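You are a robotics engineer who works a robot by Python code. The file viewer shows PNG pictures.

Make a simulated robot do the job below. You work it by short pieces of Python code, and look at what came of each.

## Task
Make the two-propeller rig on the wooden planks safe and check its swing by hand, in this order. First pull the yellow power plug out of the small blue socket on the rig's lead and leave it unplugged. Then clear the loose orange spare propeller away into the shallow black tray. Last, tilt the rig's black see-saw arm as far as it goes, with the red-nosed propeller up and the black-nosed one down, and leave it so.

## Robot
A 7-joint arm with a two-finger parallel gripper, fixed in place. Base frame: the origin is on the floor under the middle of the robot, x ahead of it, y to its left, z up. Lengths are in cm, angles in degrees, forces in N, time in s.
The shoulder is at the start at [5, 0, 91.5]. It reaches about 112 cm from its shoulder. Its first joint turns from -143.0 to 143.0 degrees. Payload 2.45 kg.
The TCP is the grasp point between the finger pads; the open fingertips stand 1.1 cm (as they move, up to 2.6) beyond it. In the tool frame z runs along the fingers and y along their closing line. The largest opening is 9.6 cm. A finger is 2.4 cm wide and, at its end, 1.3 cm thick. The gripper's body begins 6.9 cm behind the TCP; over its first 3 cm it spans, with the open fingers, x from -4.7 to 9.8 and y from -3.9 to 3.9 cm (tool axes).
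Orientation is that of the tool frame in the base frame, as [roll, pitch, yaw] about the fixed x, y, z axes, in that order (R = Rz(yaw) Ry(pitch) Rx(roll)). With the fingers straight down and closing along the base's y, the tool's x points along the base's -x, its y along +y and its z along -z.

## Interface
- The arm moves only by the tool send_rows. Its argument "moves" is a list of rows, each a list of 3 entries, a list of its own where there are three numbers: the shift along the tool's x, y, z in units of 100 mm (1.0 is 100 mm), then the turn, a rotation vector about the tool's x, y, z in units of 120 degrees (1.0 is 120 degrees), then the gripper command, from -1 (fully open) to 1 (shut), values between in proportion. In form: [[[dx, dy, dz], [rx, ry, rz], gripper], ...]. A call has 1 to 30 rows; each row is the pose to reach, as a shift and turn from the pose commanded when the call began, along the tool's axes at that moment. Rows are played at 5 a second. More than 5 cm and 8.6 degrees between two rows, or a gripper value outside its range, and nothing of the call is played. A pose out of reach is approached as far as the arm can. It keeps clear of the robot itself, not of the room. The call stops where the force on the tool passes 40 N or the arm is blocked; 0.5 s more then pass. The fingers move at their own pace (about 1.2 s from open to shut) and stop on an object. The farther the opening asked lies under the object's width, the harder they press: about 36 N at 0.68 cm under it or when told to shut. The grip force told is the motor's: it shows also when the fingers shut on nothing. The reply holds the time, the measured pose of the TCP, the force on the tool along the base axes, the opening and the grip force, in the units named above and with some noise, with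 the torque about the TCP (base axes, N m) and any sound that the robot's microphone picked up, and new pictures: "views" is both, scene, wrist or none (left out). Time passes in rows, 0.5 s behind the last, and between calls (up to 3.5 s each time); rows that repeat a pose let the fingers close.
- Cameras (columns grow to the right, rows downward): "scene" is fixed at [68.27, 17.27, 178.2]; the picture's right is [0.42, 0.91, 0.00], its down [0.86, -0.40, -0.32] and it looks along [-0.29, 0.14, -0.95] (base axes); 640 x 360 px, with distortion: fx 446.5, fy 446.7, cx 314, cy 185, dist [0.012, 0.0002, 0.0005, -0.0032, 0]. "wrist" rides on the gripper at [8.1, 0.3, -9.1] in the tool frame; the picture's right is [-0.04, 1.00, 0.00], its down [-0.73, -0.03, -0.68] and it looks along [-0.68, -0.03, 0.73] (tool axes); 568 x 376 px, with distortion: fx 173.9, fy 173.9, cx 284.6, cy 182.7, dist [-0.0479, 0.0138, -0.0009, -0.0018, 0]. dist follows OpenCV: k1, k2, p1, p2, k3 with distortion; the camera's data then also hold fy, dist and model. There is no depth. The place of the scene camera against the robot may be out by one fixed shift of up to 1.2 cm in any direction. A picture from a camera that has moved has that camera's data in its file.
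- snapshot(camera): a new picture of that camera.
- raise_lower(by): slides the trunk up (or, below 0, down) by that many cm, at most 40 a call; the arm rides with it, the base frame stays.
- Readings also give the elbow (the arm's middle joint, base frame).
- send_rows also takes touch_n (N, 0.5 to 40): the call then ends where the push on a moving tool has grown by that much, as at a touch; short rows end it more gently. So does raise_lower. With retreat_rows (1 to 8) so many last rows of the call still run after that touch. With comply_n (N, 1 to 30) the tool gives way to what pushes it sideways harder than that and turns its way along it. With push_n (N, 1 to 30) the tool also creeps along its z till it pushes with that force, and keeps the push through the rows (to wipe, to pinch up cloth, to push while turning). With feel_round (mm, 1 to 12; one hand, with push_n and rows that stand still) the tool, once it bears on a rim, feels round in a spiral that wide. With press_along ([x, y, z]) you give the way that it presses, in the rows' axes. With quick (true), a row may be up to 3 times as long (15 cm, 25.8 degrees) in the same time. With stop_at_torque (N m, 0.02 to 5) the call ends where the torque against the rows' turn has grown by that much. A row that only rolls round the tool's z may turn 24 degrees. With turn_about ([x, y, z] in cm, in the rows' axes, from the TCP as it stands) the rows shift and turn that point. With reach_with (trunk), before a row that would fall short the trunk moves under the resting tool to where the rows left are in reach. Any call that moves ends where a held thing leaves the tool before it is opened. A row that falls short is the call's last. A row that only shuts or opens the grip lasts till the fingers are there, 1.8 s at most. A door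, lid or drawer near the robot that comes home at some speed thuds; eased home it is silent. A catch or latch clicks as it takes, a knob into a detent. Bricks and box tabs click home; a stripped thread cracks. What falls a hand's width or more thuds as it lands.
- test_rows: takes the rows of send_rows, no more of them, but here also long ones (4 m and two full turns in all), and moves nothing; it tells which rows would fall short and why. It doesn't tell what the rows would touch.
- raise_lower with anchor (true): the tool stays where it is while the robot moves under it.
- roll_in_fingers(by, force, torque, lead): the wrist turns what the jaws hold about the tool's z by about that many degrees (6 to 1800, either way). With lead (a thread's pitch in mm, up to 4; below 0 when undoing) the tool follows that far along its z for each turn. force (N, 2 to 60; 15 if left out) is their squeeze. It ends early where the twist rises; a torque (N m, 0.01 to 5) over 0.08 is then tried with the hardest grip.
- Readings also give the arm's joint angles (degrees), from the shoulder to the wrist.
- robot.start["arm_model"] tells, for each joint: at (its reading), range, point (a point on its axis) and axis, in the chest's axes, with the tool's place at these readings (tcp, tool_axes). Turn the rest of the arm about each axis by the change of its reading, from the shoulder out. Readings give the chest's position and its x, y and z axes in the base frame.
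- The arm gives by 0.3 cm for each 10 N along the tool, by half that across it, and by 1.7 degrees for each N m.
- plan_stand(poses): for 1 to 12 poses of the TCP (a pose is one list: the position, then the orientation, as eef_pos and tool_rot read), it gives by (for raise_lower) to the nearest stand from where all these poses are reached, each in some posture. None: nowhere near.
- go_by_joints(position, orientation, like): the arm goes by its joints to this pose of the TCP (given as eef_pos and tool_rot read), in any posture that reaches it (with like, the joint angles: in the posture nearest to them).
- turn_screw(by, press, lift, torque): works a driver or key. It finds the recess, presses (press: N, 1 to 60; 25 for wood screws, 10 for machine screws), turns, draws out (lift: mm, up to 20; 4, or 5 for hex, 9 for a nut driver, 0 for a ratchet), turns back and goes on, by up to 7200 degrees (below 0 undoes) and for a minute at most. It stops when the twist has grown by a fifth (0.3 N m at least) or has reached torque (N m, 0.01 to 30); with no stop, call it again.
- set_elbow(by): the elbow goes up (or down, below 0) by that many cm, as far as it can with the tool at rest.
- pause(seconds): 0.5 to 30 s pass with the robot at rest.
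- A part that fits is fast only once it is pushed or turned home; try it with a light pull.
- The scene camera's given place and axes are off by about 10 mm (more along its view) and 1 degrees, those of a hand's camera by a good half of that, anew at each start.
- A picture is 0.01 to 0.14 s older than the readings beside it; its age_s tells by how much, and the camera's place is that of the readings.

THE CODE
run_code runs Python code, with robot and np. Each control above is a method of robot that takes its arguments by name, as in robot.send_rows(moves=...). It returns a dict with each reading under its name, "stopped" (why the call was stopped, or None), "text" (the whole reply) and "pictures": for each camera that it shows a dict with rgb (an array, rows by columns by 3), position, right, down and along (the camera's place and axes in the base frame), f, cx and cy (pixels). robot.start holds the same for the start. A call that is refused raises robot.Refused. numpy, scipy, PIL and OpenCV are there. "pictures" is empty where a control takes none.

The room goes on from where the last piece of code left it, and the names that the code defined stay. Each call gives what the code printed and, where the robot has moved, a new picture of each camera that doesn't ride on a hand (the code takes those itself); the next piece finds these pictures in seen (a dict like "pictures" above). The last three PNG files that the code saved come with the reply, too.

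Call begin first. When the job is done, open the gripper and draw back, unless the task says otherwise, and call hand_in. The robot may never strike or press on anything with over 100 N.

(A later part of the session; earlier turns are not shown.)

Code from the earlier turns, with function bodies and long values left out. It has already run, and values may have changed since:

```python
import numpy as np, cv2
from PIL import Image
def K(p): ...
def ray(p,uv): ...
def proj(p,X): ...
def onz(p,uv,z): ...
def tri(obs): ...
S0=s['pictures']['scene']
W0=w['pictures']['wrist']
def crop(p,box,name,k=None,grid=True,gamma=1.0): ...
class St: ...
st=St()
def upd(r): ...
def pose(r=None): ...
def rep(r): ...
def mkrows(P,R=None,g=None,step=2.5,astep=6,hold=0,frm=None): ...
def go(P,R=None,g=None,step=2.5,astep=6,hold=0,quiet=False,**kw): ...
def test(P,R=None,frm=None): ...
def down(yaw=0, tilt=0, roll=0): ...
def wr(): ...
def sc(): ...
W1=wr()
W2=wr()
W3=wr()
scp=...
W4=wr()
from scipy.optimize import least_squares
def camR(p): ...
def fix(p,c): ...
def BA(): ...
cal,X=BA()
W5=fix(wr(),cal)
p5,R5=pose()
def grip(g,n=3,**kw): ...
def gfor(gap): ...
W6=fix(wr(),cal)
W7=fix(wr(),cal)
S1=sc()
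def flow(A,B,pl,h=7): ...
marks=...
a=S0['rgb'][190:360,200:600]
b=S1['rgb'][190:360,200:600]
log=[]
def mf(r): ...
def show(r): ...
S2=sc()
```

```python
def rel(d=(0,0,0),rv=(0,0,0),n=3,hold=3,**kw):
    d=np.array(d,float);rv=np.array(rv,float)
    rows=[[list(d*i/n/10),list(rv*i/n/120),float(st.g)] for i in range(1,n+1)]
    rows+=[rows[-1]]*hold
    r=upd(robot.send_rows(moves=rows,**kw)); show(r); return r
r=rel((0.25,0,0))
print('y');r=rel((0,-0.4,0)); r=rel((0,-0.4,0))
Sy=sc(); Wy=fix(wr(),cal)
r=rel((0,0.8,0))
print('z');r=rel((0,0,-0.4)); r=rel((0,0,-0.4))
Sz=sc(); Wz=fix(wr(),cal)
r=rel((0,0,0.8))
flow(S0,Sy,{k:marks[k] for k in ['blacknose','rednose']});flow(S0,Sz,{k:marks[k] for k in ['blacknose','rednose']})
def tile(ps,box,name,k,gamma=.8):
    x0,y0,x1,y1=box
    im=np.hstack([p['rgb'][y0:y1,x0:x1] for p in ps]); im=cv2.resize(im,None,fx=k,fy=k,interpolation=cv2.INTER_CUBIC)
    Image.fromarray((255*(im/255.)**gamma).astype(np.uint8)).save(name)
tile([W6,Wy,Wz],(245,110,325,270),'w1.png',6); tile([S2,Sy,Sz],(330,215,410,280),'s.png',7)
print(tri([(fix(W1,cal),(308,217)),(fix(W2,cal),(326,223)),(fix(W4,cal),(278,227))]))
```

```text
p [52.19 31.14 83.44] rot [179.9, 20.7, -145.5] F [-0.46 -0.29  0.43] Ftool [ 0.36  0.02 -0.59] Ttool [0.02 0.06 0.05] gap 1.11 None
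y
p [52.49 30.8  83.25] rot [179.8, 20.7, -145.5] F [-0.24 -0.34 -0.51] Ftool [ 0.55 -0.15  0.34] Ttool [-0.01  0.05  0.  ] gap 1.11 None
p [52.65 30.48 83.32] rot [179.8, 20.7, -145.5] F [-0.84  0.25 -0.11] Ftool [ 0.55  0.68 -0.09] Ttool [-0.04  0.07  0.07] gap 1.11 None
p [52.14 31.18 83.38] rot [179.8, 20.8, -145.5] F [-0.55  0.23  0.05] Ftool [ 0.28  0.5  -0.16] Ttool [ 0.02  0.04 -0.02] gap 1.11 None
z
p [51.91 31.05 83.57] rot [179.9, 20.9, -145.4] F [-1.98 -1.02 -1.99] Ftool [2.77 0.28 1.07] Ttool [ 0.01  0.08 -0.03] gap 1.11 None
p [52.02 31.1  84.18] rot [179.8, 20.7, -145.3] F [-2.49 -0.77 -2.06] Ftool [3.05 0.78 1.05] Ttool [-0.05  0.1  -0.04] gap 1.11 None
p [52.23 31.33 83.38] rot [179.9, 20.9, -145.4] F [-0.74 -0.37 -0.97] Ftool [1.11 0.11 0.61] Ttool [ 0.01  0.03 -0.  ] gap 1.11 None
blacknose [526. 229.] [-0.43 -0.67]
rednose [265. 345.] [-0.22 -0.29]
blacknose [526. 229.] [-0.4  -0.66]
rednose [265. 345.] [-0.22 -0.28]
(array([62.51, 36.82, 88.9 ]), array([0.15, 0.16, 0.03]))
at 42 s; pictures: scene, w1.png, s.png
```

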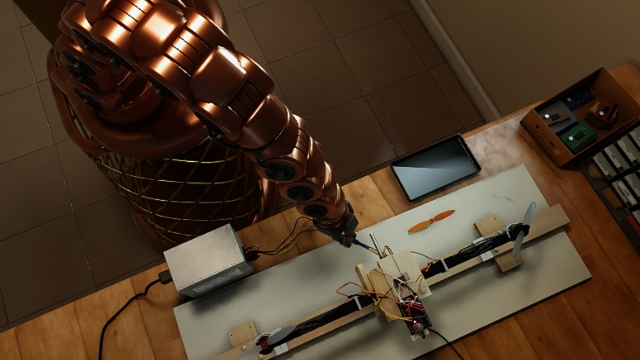

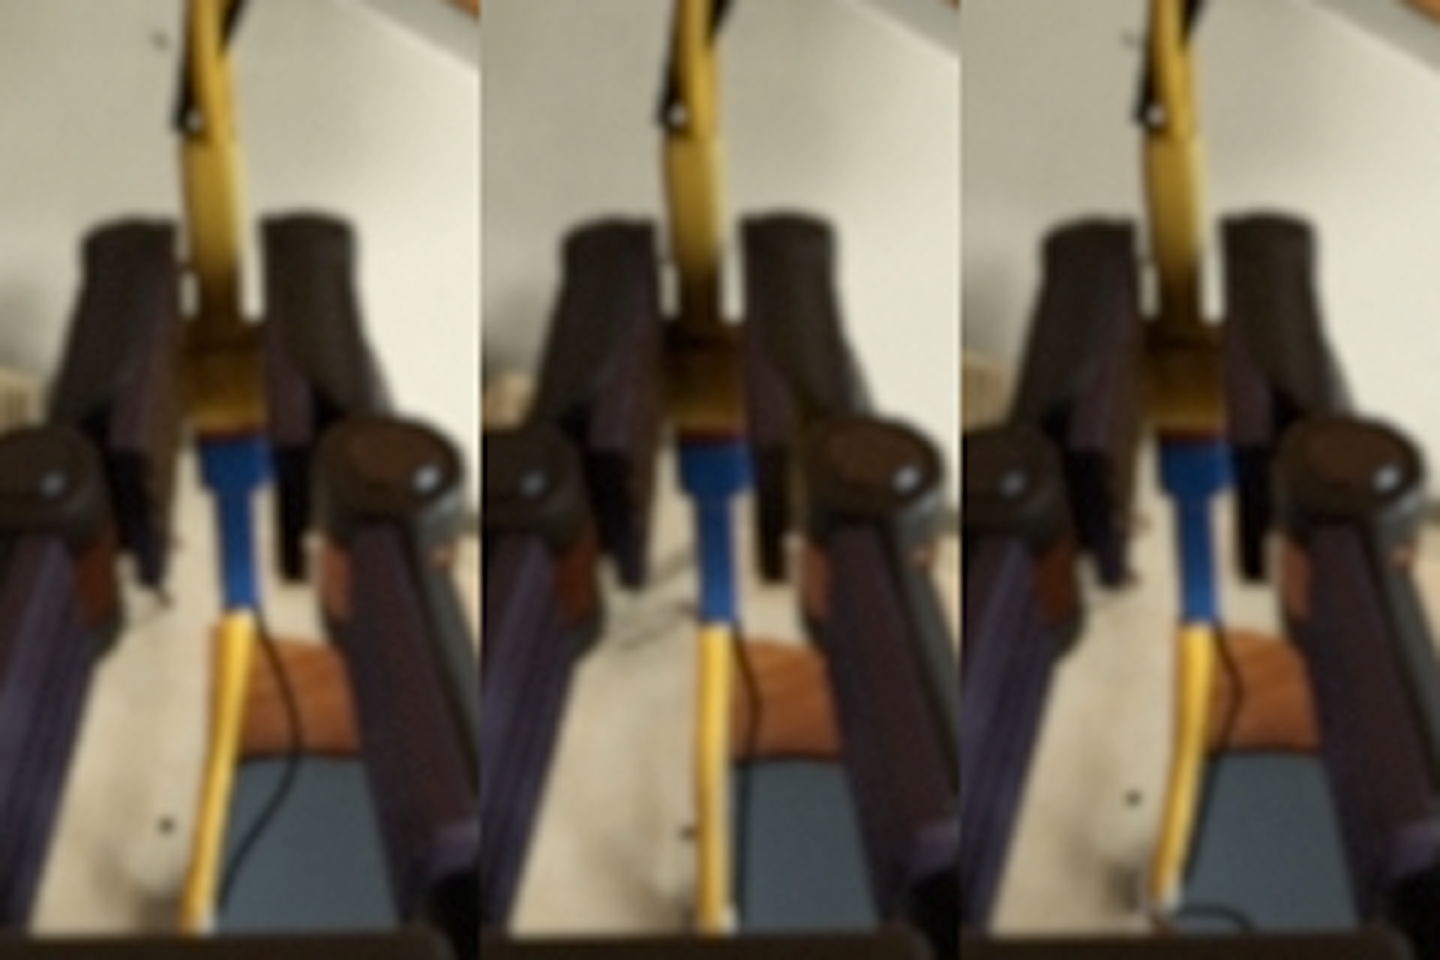

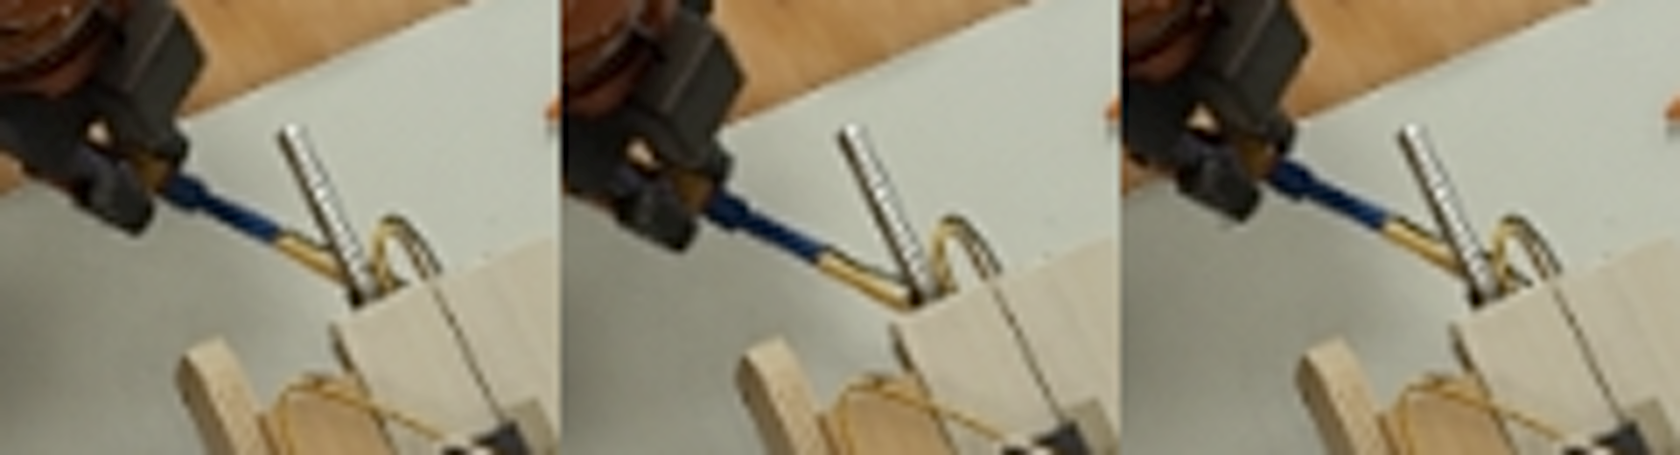

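```python
r=rel((0.1,0,0),n=1)
r=grip(gfor(2.2),4)
Wa=fix(wr(),cal)
r=rel((0.55,0,0))
Wb=fix(wr(),cal); Sb=sc()
tile([W5,Wa,Wb],(245,110,325,270),'w1.png',6); tile([S2,Sb],(330,215,390,270),'s.png',14,.6)
```

```text
p [52.11 31.09 83.37] rot [179.8, 20.8, -145.5] F [0.35 0.01 0.15] Ftool [-0.33 -0.19 -0.04] Ttool [0.03 0.03 0.05] gap 1.11 None
t 44.0 pos [52.11, 31.11, 83.35] rot [179.8, 20.8, -145.5] F [-0.4, 1.0, -0.2] T [0.0, -0.01, -0.02] gap 2.15 gf 0.1 stop None
   J [-35.9, 13.1, 4.9, 28.2, -37.9, 2.8, 30.4] elbow [36.96, 18.81, 127.25] trunk [-57.5, 6.5]
    mean force: [0.17, -0.23, 0.14] | joints allow a turn about the tool's z of: [230.0, -220.0]
p [51.72 30.84 83.04] rot [179.8, 20.8, -145.5] F [-0.08  0.06 -0.14] Ftool [0.08 0.09 0.12] Ttool [0.01 0.04 0.02] gap 2.15 None
at 45 s; pictures: scene, w1.png, s.png
```

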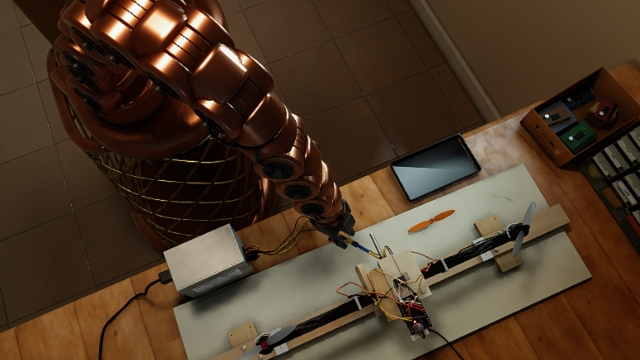

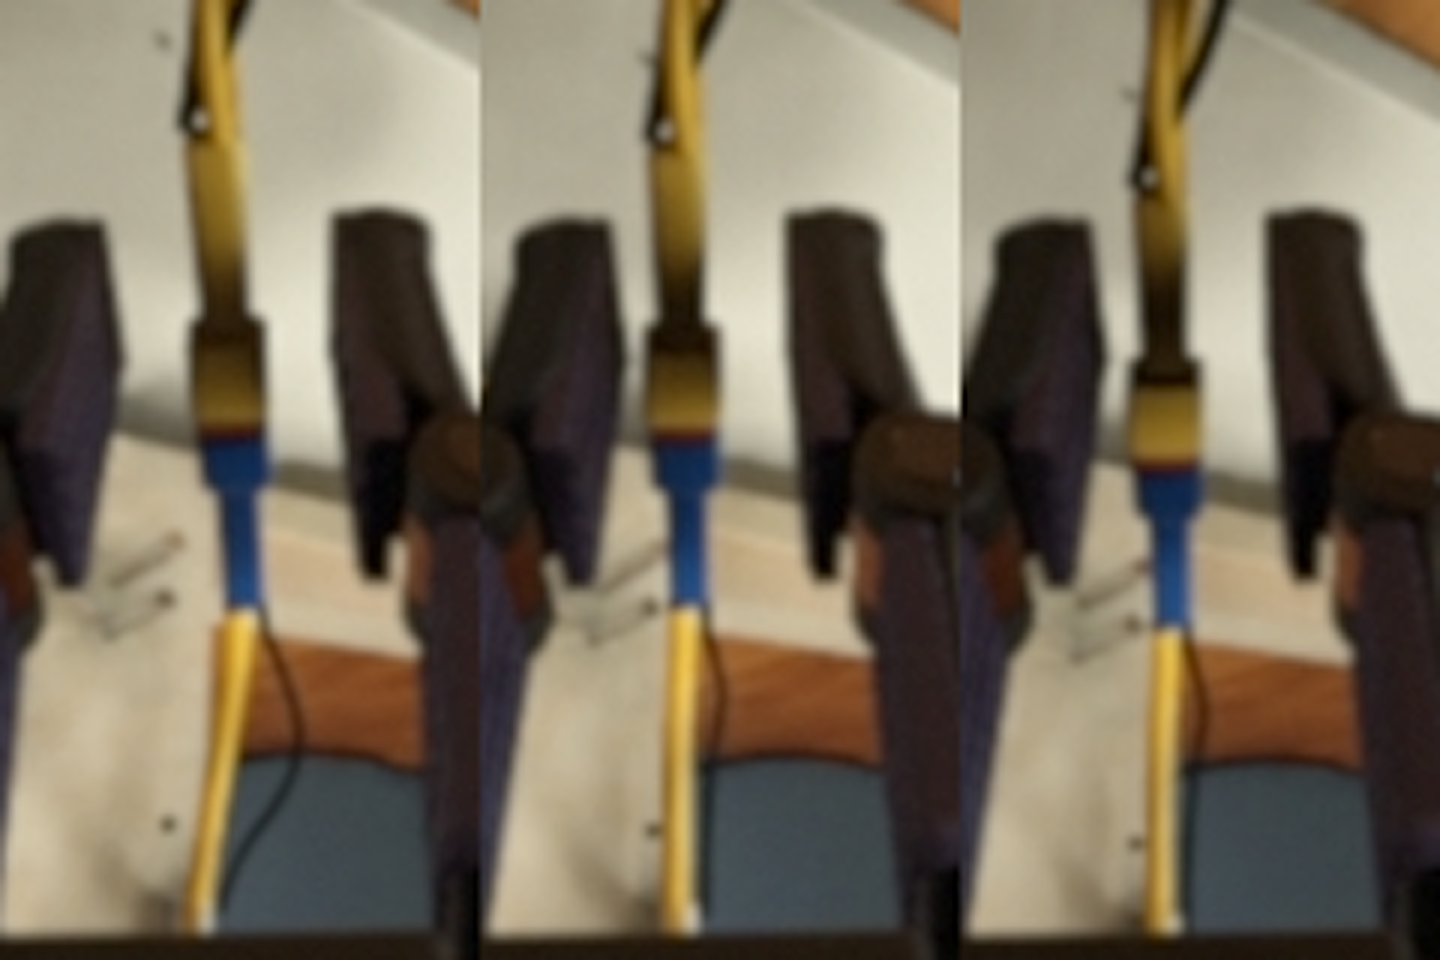

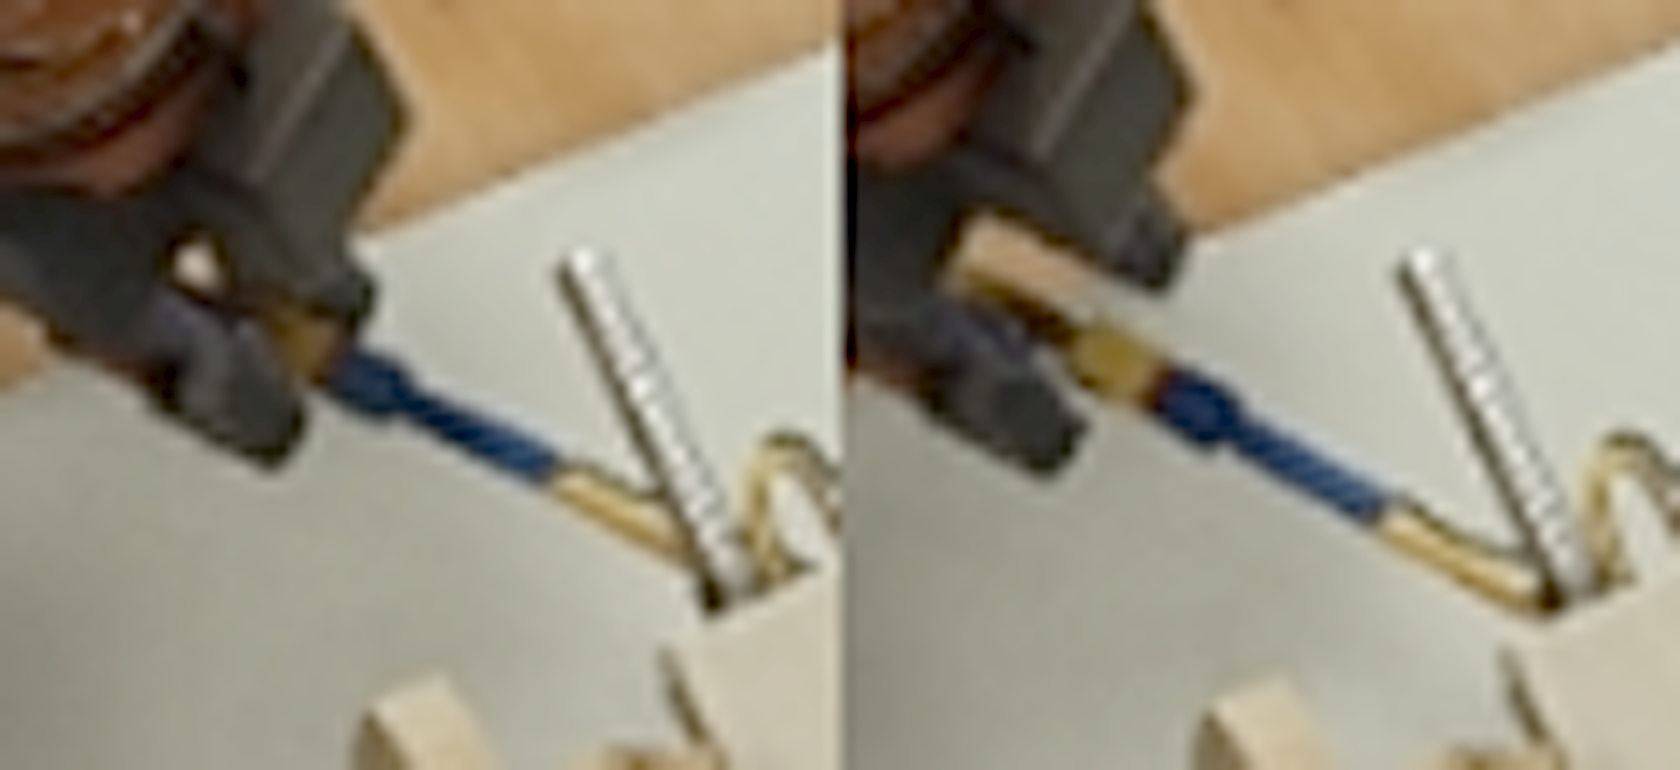

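```python
crop(S0,(400,200,465,240),'s.png'); 
scp.update({'hub':(432.2,220.3),'tipR':(455,210.3),'knot2':(361.3,195)})
def sres(c):
    q=fix(S0,c); return np.concatenate([c[:3]/1.2,c[3:]/1.0]+[(proj(q,X[n])[0]-scp[n])/0.5 for n in scp])
o=least_squares(sres,np.zeros(6),loss='soft_l1'); scal=o.x; print(scal,o.fun[6:]*.5)
crop(Sb,(330,220,390,262),'s2.png',gamma=.7); crop(Wb,(250,120,320,230),'w1.png',gamma=.7)
```

```text
[-0.3   0.78  1.22 -0.16 -0.35 -0.95] [ 0.46 -0.22 -0.04 -0.25 -0.13 -0.74 -0.16  1.34 -0.08  0.28 -0.19  0.02
  0.72  0.19 -0.02  0.19 -0.36 -1.24  0.15  0.25]
at 45 s; pictures: s.png, s2.png, w1.png
```

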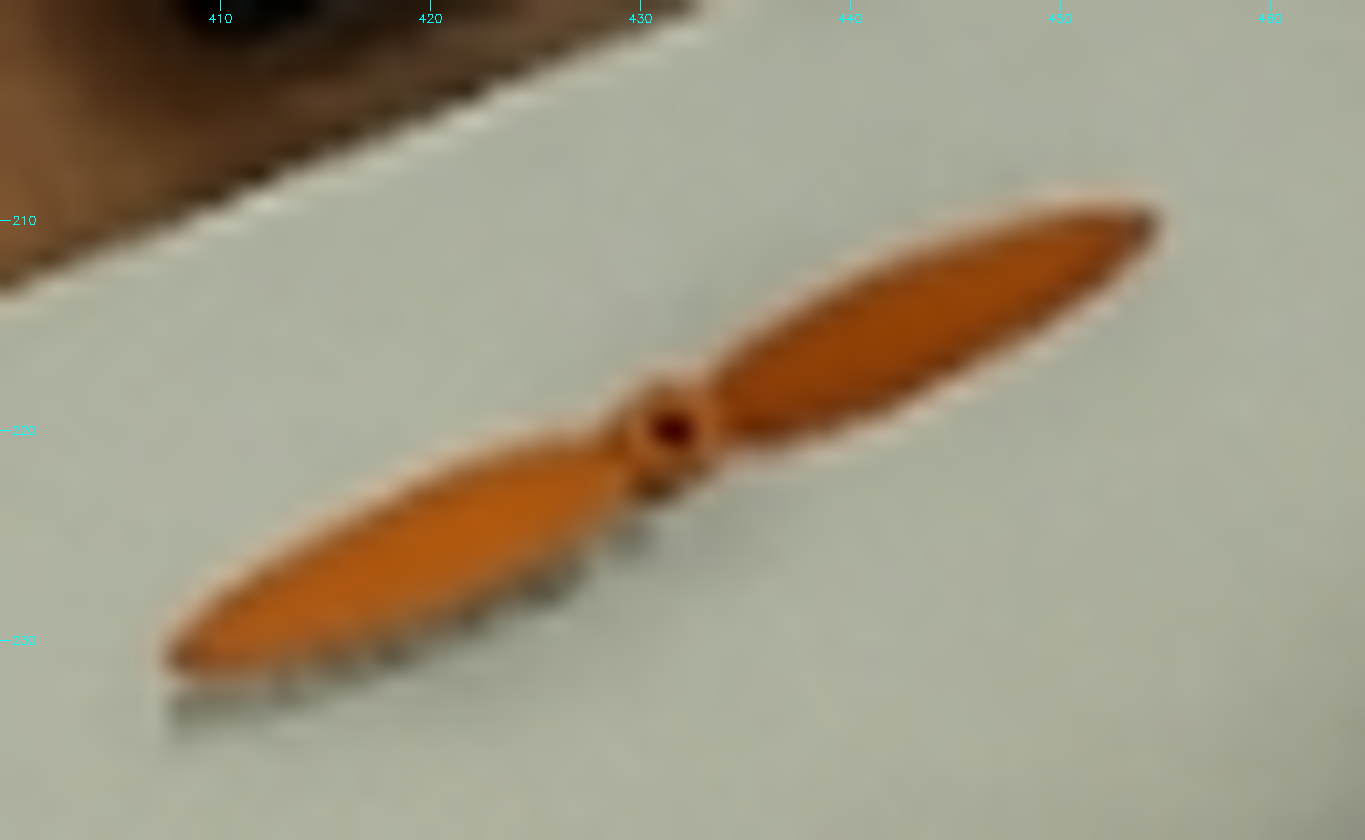

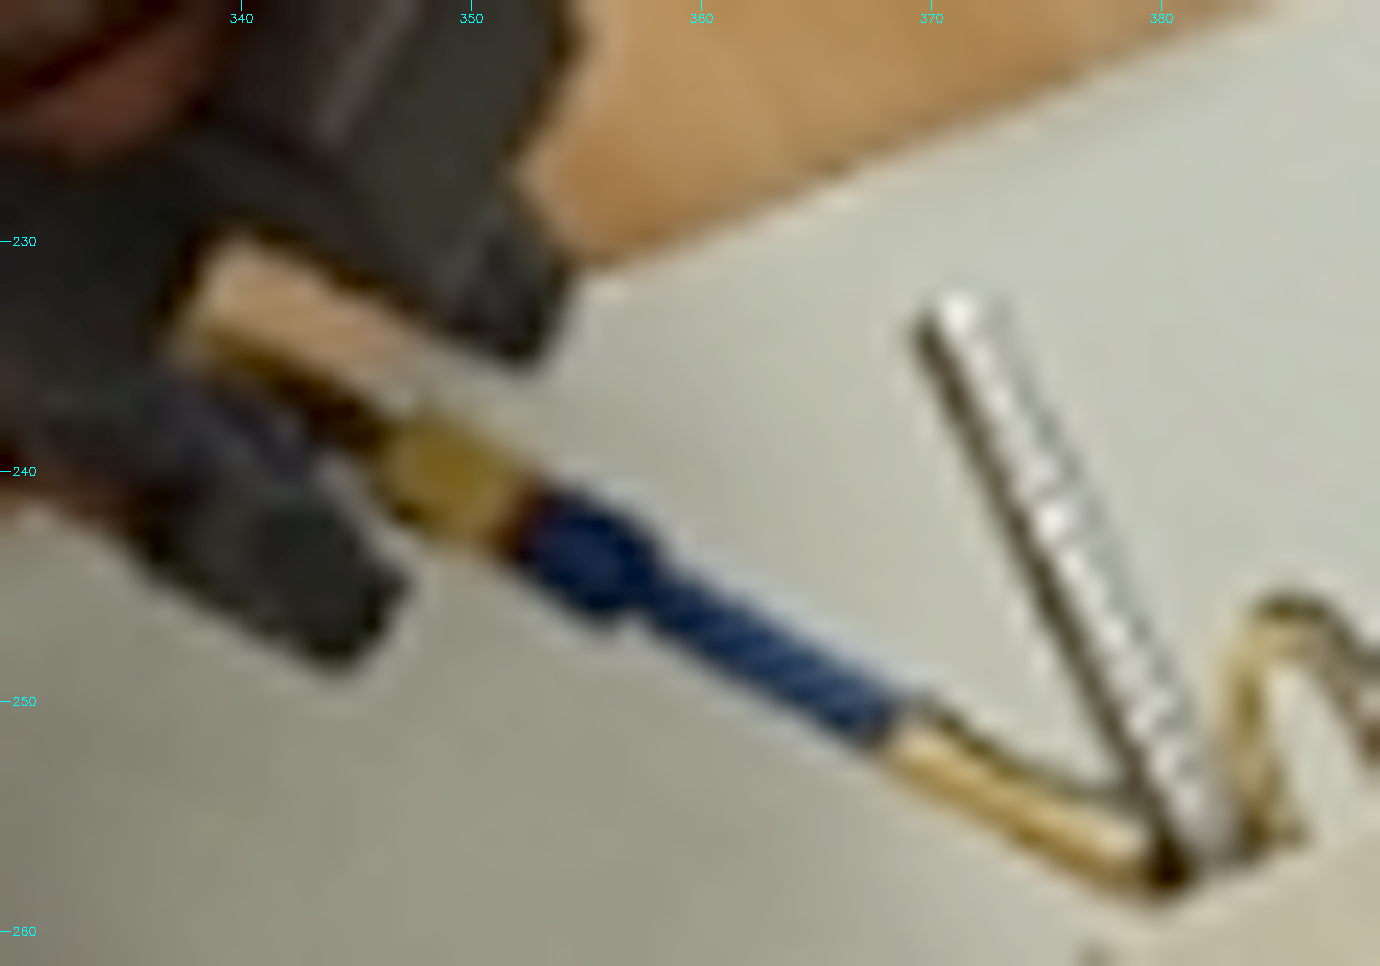

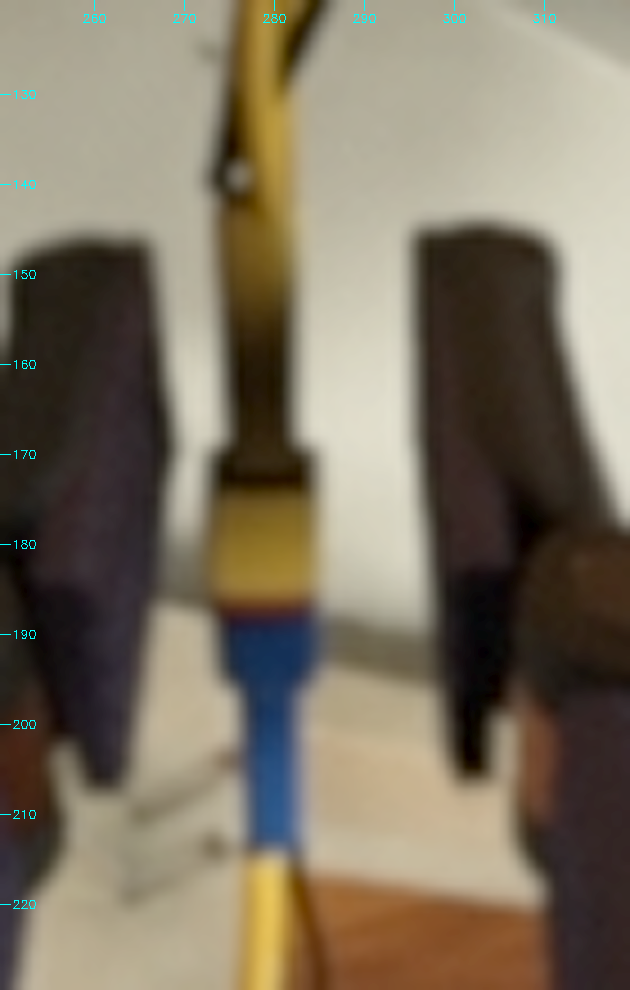

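```python
p,R=pose(); Sbf=fix(Sb,scal)
for n,a,b in [('junction',(352.3,242),(279,187.2)),('blue_end',(368.5,251.3),(279.6,214.3)),('shoulder',(346.8,238.7),(278.8,173))]:
    x,e=tri([(Sbf,a),(Wb,b)]); print(n,x,e,R.inv().apply(x-p))
for n,a,b in [('junction0',(353,240.3),(283.5,182)),('blue_end0',(370,248.5),(285.3,211))]:
    x,e=tri([(fix(S0,scal),a),(W5,b)]); print(n,x,e,R5.inv().apply(x-p5))
```

```text
junction [54.29 32.18 82.45] [0.07 0.07] [-2.48 -0.36  1.57]
blue_end [57.65 34.22 83.77] [0.07 0.07] [-6.61 -0.58  1.73]
shoulder [53.08 31.48 81.83] [0.04 0.04] [-0.95 -0.25  1.66]
junction0 [54.05 32.43 82.6 ] [0.04 0.04] [-1.57 -0.1   1.49]
blue_end0 [57.3  34.68 83.92] [0. 0.] [-5.72 -0.09  1.67]
at 45 s; pictures: none, as the robot has not moved
```

```python
r=rel((-0.48,-0.25,0))
r=grip(gfor(1.4),2); r=grip(1.0,4)
Wc=fix(wr(),cal); Sc=sc()
for i in range(3):
    r=rel((0.25,0,0),n=2)
Wd=fix(wr(),cal); Sd=sc()
flow(S0,Sd,{k:marks[k] for k in ['blacknose','rednose']})
tile([W6,Wc,Wd],(245,110,325,270),'w1.png',6); tile([Sc,Sd],(330,215,390,270),'s.png',14,.6)
```

```text
p [52.25 30.86 83.26] rot [179.8, 20.8, -145.5] F [ 0.03 -0.21  0.31] Ftool [-0.02 -0.19 -0.32] Ttool [-0.01  0.02 -0.01] gap 2.15 None
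t 47.4 pos [52.24, 30.88, 83.25] rot [179.9, 20.8, -145.5] F [-0.9, 0.2, -1.2] T [-0.02, -0.01, 0.02] gap 1.35 gf 0.0 stop None
   J [-35.6, 13.1, 4.9, 28.2, -37.9, 2.8, 30.1] elbow [37.17, 18.38, 127.38] trunk [-57.5, 6.5]
    mean force: [0.05, -0.05, -0.05] | joints allow a turn about the tool's z of: [230.0, -220.0]
t 49.0 pos [52.25, 30.89, 83.23] rot [179.9, 20.7, -145.5] F [0.9, 0.1, 0.3] T [0.03, 0.02, 0.0] gap 1.1 gf 35.8 stop None
   J [-35.6, 13.1, 4.9, 28.2, -37.9, 2.8, 30.1] elbow [37.17, 18.38, 127.38] trunk [-57.5, 6.5]
    mean force: [-0.14, -0.07, -0.02] | joints allow a turn about the tool's z of: [230.0, -220.0]
p [51.99 30.72 83.25] rot [179.8, 21.1, -145.5] F [2.23 0.57 1.88] Ftool [-2.69 -0.79 -0.98] Ttool [ 0.02 -0.1  -0.01] gap 1.1 None
p [51.89 30.62 83.28] rot [179.9, 21.3, -145.5] F [3.94 1.62 3.05] Ftool [-4.99 -0.89 -1.33] Ttool [ 0.05 -0.12  0.03] gap 1.1 None
p [51.96 30.59 83.19] rot [179.9, 21.5, -145.5] F [5.18 2.37 4.48] Ftool [-6.86 -0.98 -2.11] Ttool [ 0.04 -0.2   0.03] gap 1.1 None
blacknose [526. 229.] [-0.43 -0.72]
rednose [265. 345.] [-0.25 -0.32]
at 53 s; pictures: scene, w1.png, s.png
```

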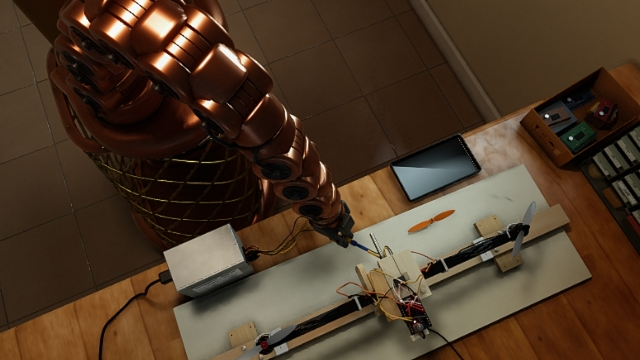

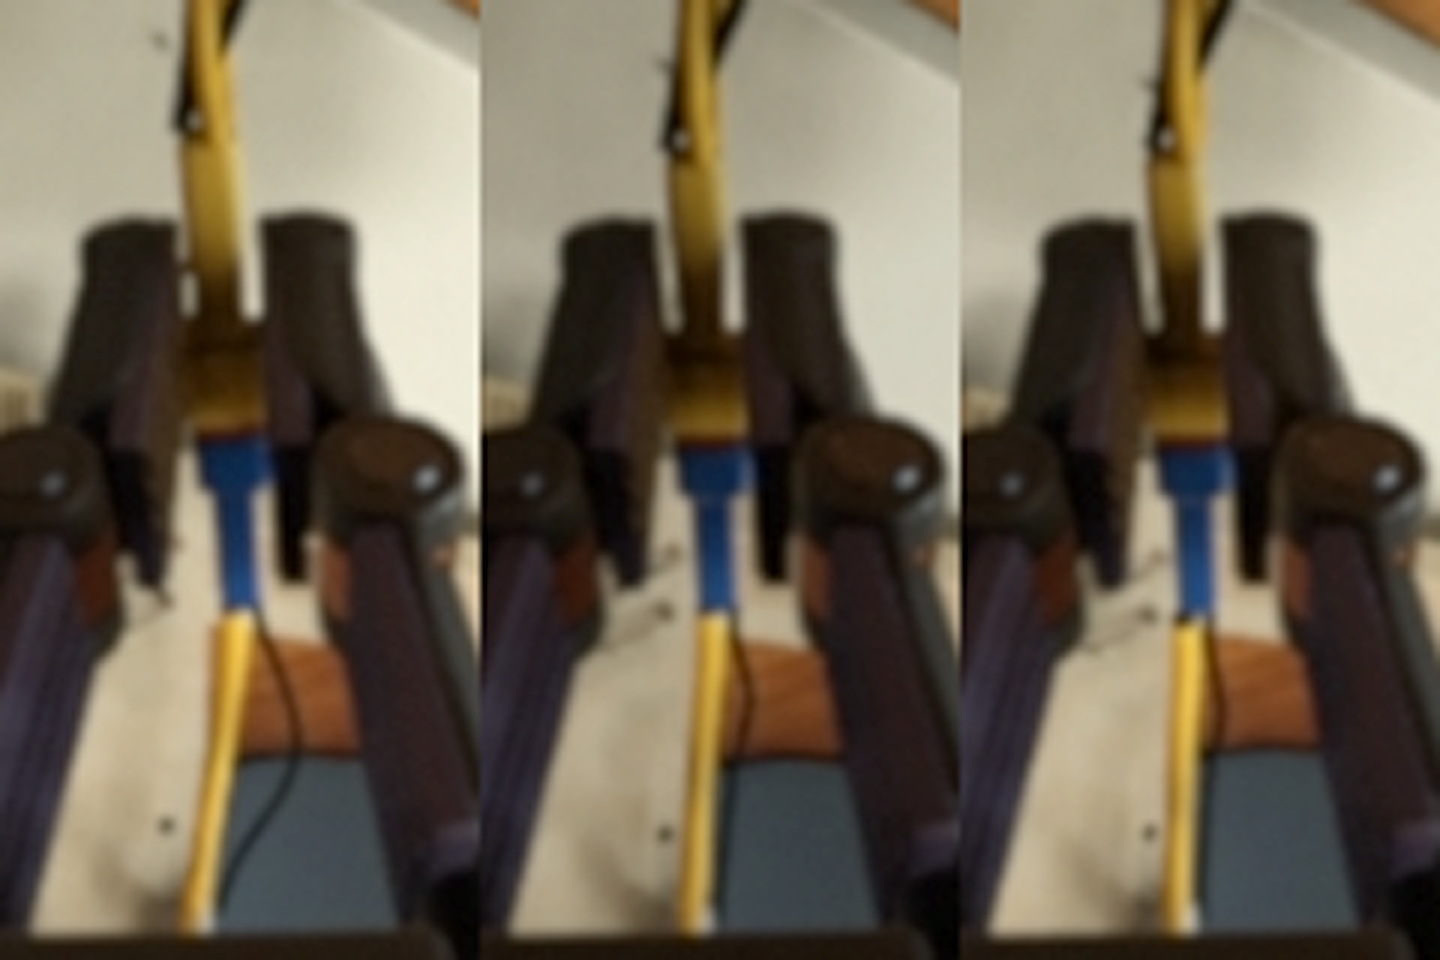

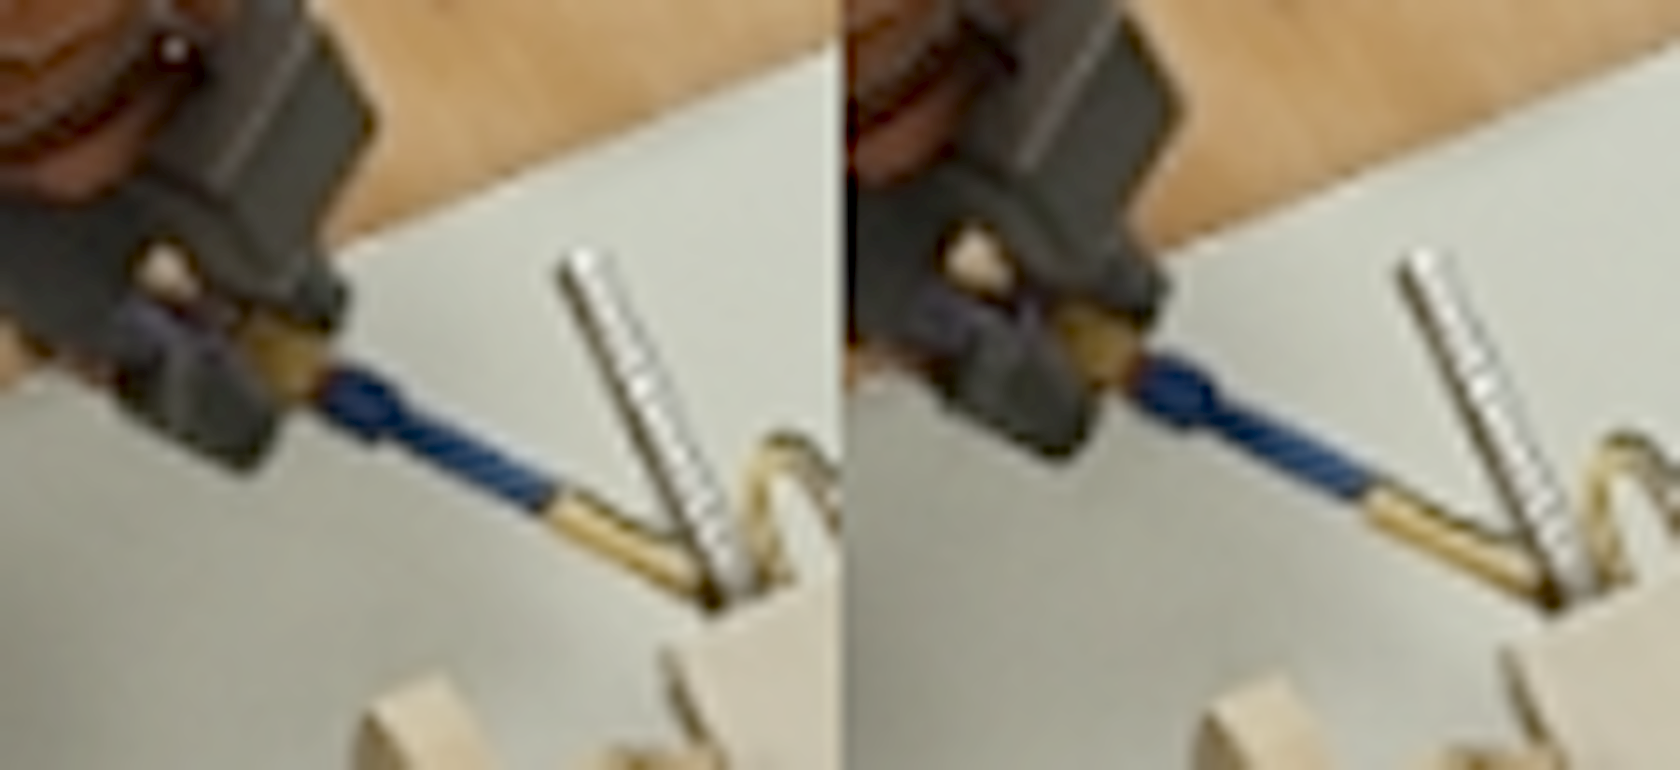

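```python
r=rel((-0.7,0,0))
crop(W2,(260,160,350,265),'w1.png',gamma=.8); crop(W3,(220,160,320,265),'w2.png',gamma=.8); crop(W4,(170,130,320,275),'w3.png',gamma=.8)
```

```text
p [52.24 30.88 83.23] rot [179.8, 20.9, -145.5] F [0.37 0.21 0.75] Ftool [-0.66 -0.03 -0.55] Ttool [-0.02 -0.04  0.04] gap 1.1 None
at 57 s; pictures: scene, w1.png, w2.png, w3.png
```

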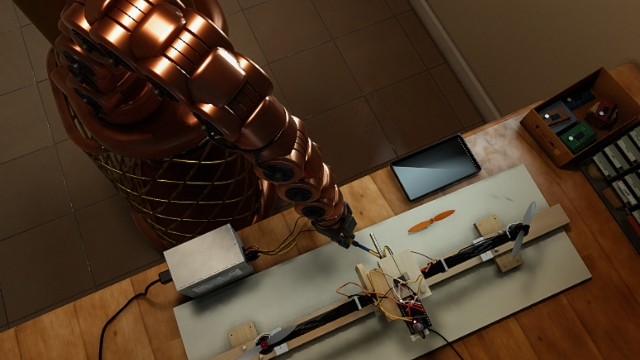

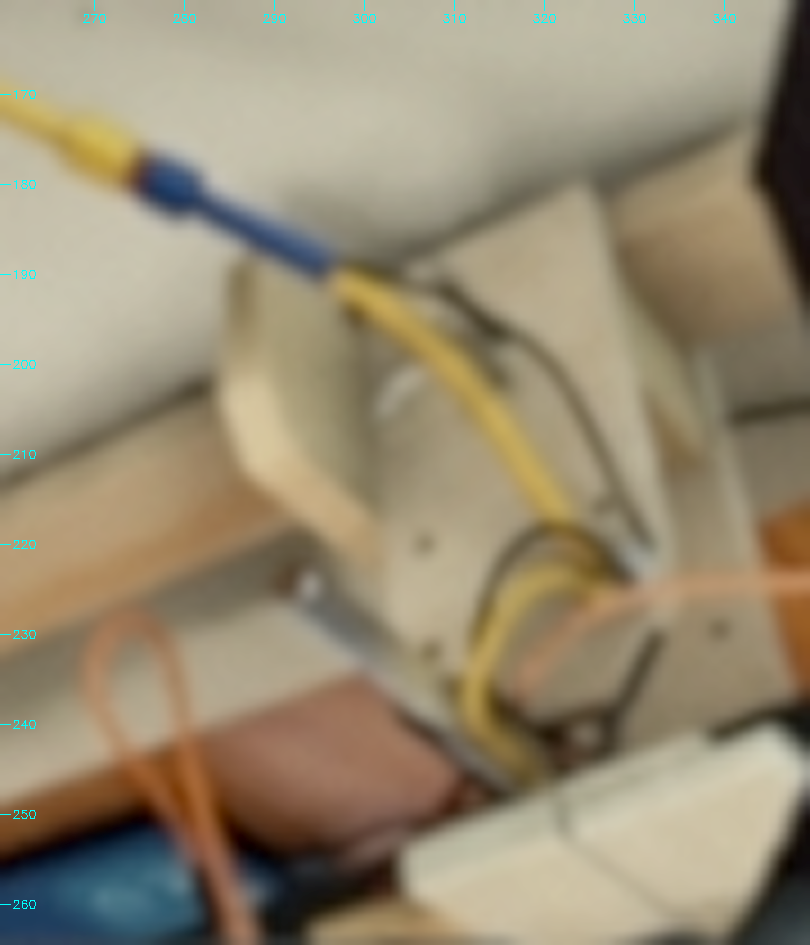

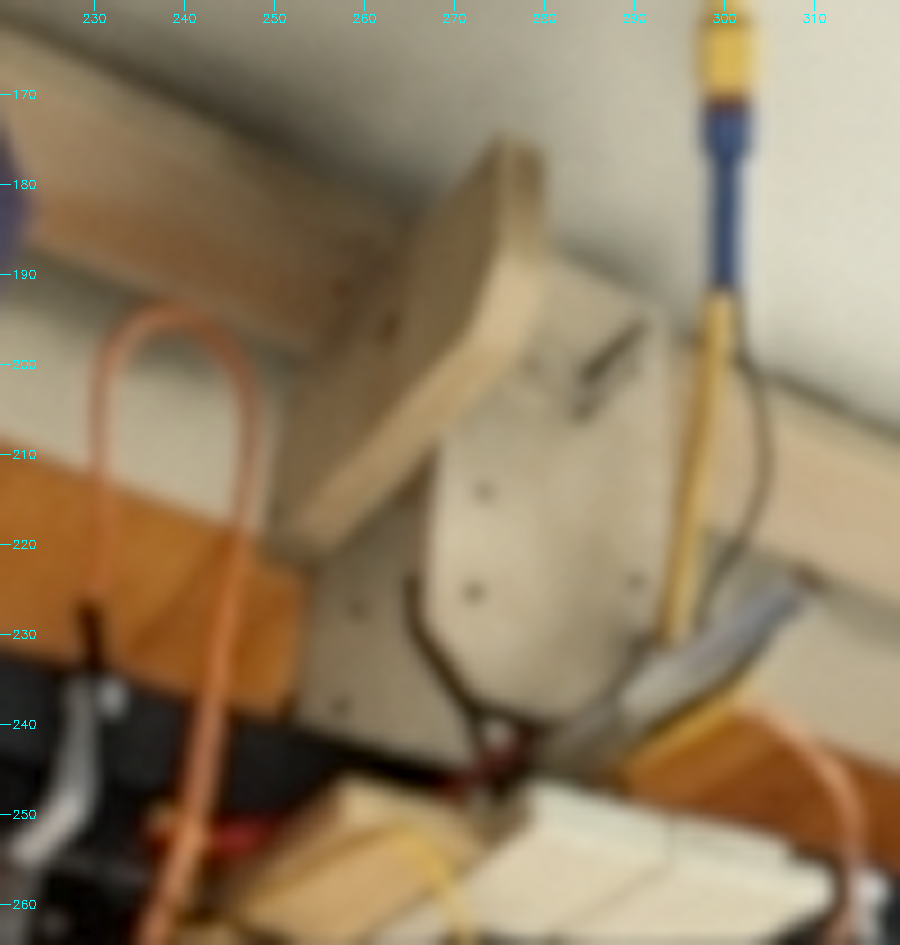

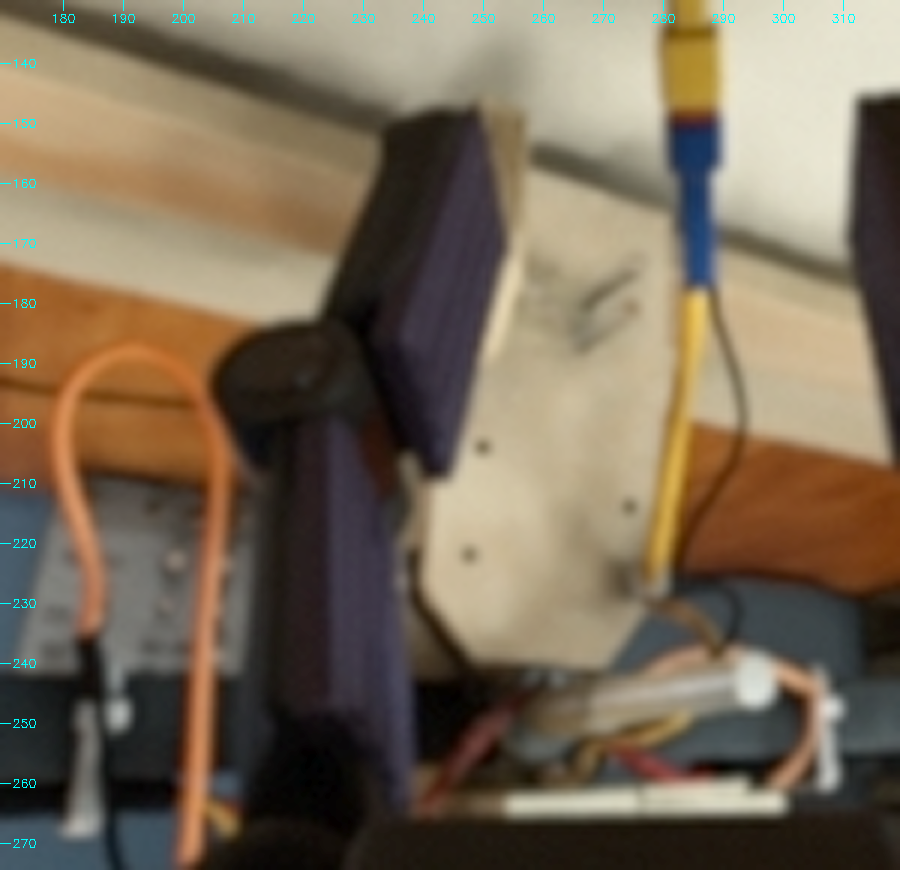

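```python
F1,F2,F3,F4=[fix(p,cal) for p in (W1,W2,W3,W4)]; SF=fix(S0,scal)
for n,o in {
'anchor':[(F2,(330,222.5)),(F4,(278.5,227.5)),(F3,(293.5,233))],
'brace_bot':[(F1,(279,176)),(F2,(287,188.5)),(F3,(277.5,175.5))],
'brace_c1':[(F2,(286,202)),(F3,(277,189)),(SF,(358.5,264.5))],
'brace_c2':[(F2,(289.5,211)),(F3,(274,199))],
'brace_back':[(F3,(253,220)),(F2,(307,229))],
'loop':[(F1,(251,205)),(F2,(274,228)),(F3,(239,194)),(F4,(192,188))],
'screw1':[(F2,(306.5,220)),(F3,(273.3,214)),(F4,(250,204))],
'screw2':[(F2,(307.3,232)),(F3,(272.2,225.5)),(F4,(247.7,222))],
'platform corner':[(F2,(304.5,254.5)),(F3,(278.5,247)),(F4,(253.5,262))],
'plat2':[(F2,(294,261.5)),(F3,(258,246.5))],
'axletip':[(F2,(293,224.5)),(F3,(308,225)),(F4,(295,243))],
}.items(): print(n,*tri(o))
```

```text
anchor [63.21 37.26 88.79] [0.02 0.03 0.03]
brace_bot [59.55 31.02 79.72] [0.1  0.15 0.05]
brace_c1 [59.3  31.   83.68] [0.02 0.05 0.05]
brace_c2 [60.34 31.04 85.26] [0.03 0.03]
brace_back [67.46 30.44 85.71] [0.27 0.27]
loop [62.5  25.19 85.53] [0.2  0.18 0.11 0.13]
screw1 [63.41 32.72 86.1 ] [0.15 0.04 0.12]
screw2 [63.43 32.64 88.63] [0.15 0.03 0.13]
platform corner [61.39 32.93 93.52] [0.18 0.05 0.14]
plat2 [62.62 30.06 93.68] [0. 0.]
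axletip [55.95 34.74 91.77] [0.1  0.07 0.14]
at 57 s; pictures: none, as the robot has not moved
```

```python
print('psu',[onz(SF,uv,85.6) for uv in [(229,223.5),(247,262),(164,252),(177,290)]], tri([(SF,(247,262)),(F1,(130.5,176))]))
A=np.array([63.1,37.2,88.8]); be=np.array([-6.15,0,1.7])
def dirv(ps,el): ps,el=np.radians([ps,el]); return np.array([np.cos(el)*np.cos(ps),np.cos(el)*np.sin(ps),np.sin(el)])
def swing(ps,el,yaw,tilt,L):
    R=down(yaw,tilt); return A-L*dirv(ps,el)-R.apply(be),R
p,R=pose(); c=A-(p+R.apply(be)); L=np.linalg.norm(c); s0=np.array([np.degrees(np.arctan2(c[1],c[0])),np.degrees(np.arcsin(c[2]/L)),34.5,20.9]); print(L,s0)
s1=np.array([49,35,49,32.])
test(*swing(*s1,L))
for f in np.linspace(0,1,7)[1:]:
    s_=s0+(s1-s0)*f
    r=go(*swing(*s_,L),step=0.3,astep=1,hold=3,quiet=True,touch_n=6); show(r)
    fa=mf(r)@dirv(*s_[:2]); L+=np.clip((0.7-fa)/12,-.2,.2)
    if r['stopped'] or np.linalg.norm(mf(r))>5: break
print(L,s_)
We=fix(wr(),cal); Se=sc(); crop(We,(150,80,420,280),'w1.png',gamma=.7); crop(Se,(220,180,440,310),'s.png',gamma=.7)
flow(S0,Se,{k:marks[k] for k in ['blacknose','rednose']})
```

```text
psu [array([40.7 ,  9.76, 85.6 ]), array([49.73, 10.28, 85.6 ]), array([40.89, -4.42, 85.6 ]), array([49.22, -4.4 , 85.6 ])] (array([50.07, 10.13, 89.89]), array([0.7, 0.7]))
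7.9818223010529 [25.77 38.46 34.5  20.9 ]
every row is in reach
p [52.49 30.29 83.2 ] rot [-179.9, 22.7, -143.2] F [-0.8   0.54  0.07] Ftool [ 0.27  0.91 -0.19] Ttool [-0.02  0.05  0.04] gap 1.1 None
p [53.   29.53 82.84] rot [-179.8, 24.5, -140.7] F [0.06 1.04 0.63] Ftool [-0.9   0.77 -0.28] Ttool [ 0.    0.03 -0.03] gap 1.1 None
p [53.15 29.24 82.77] rot [179.7, 26.5, -138.2] F [0.51 1.3  0.8 ] Ftool [-1.47  0.63 -0.16] Ttool [-0.01 -0.02  0.06] gap 1.1 None
p [53.8  28.63 82.65] rot [-179.9, 27.9, -136.0] F [-0.15  0.68  0.19] Ftool [-0.41  0.59  0.  ] Ttool [0.03 0.02 0.04] gap 1.1 None
p [54.2  28.11 82.6 ] rot [179.9, 30.3, -133.4] F [-0.33  0.97 -0.1 ] Ftool [-0.36  0.91  0.33] Ttool [0.02 0.12 0.09] gap 1.1 None
p [54.68 27.6  82.25] rot [179.9, 32.2, -131.0] F [-0.37  1.68  0.66] Ftool [-1.22  1.38 -0.01] Ttool [-0.01  0.01  0.07] gap 1.1 None
8.004140928749443 [49. 35. 49. 32.]
blacknose [526. 229.] [-0.5  -0.66]
rednose [265. 345.] [-0.21 -0.34]
at 67 s; pictures: scene, w1.png, s.png
```

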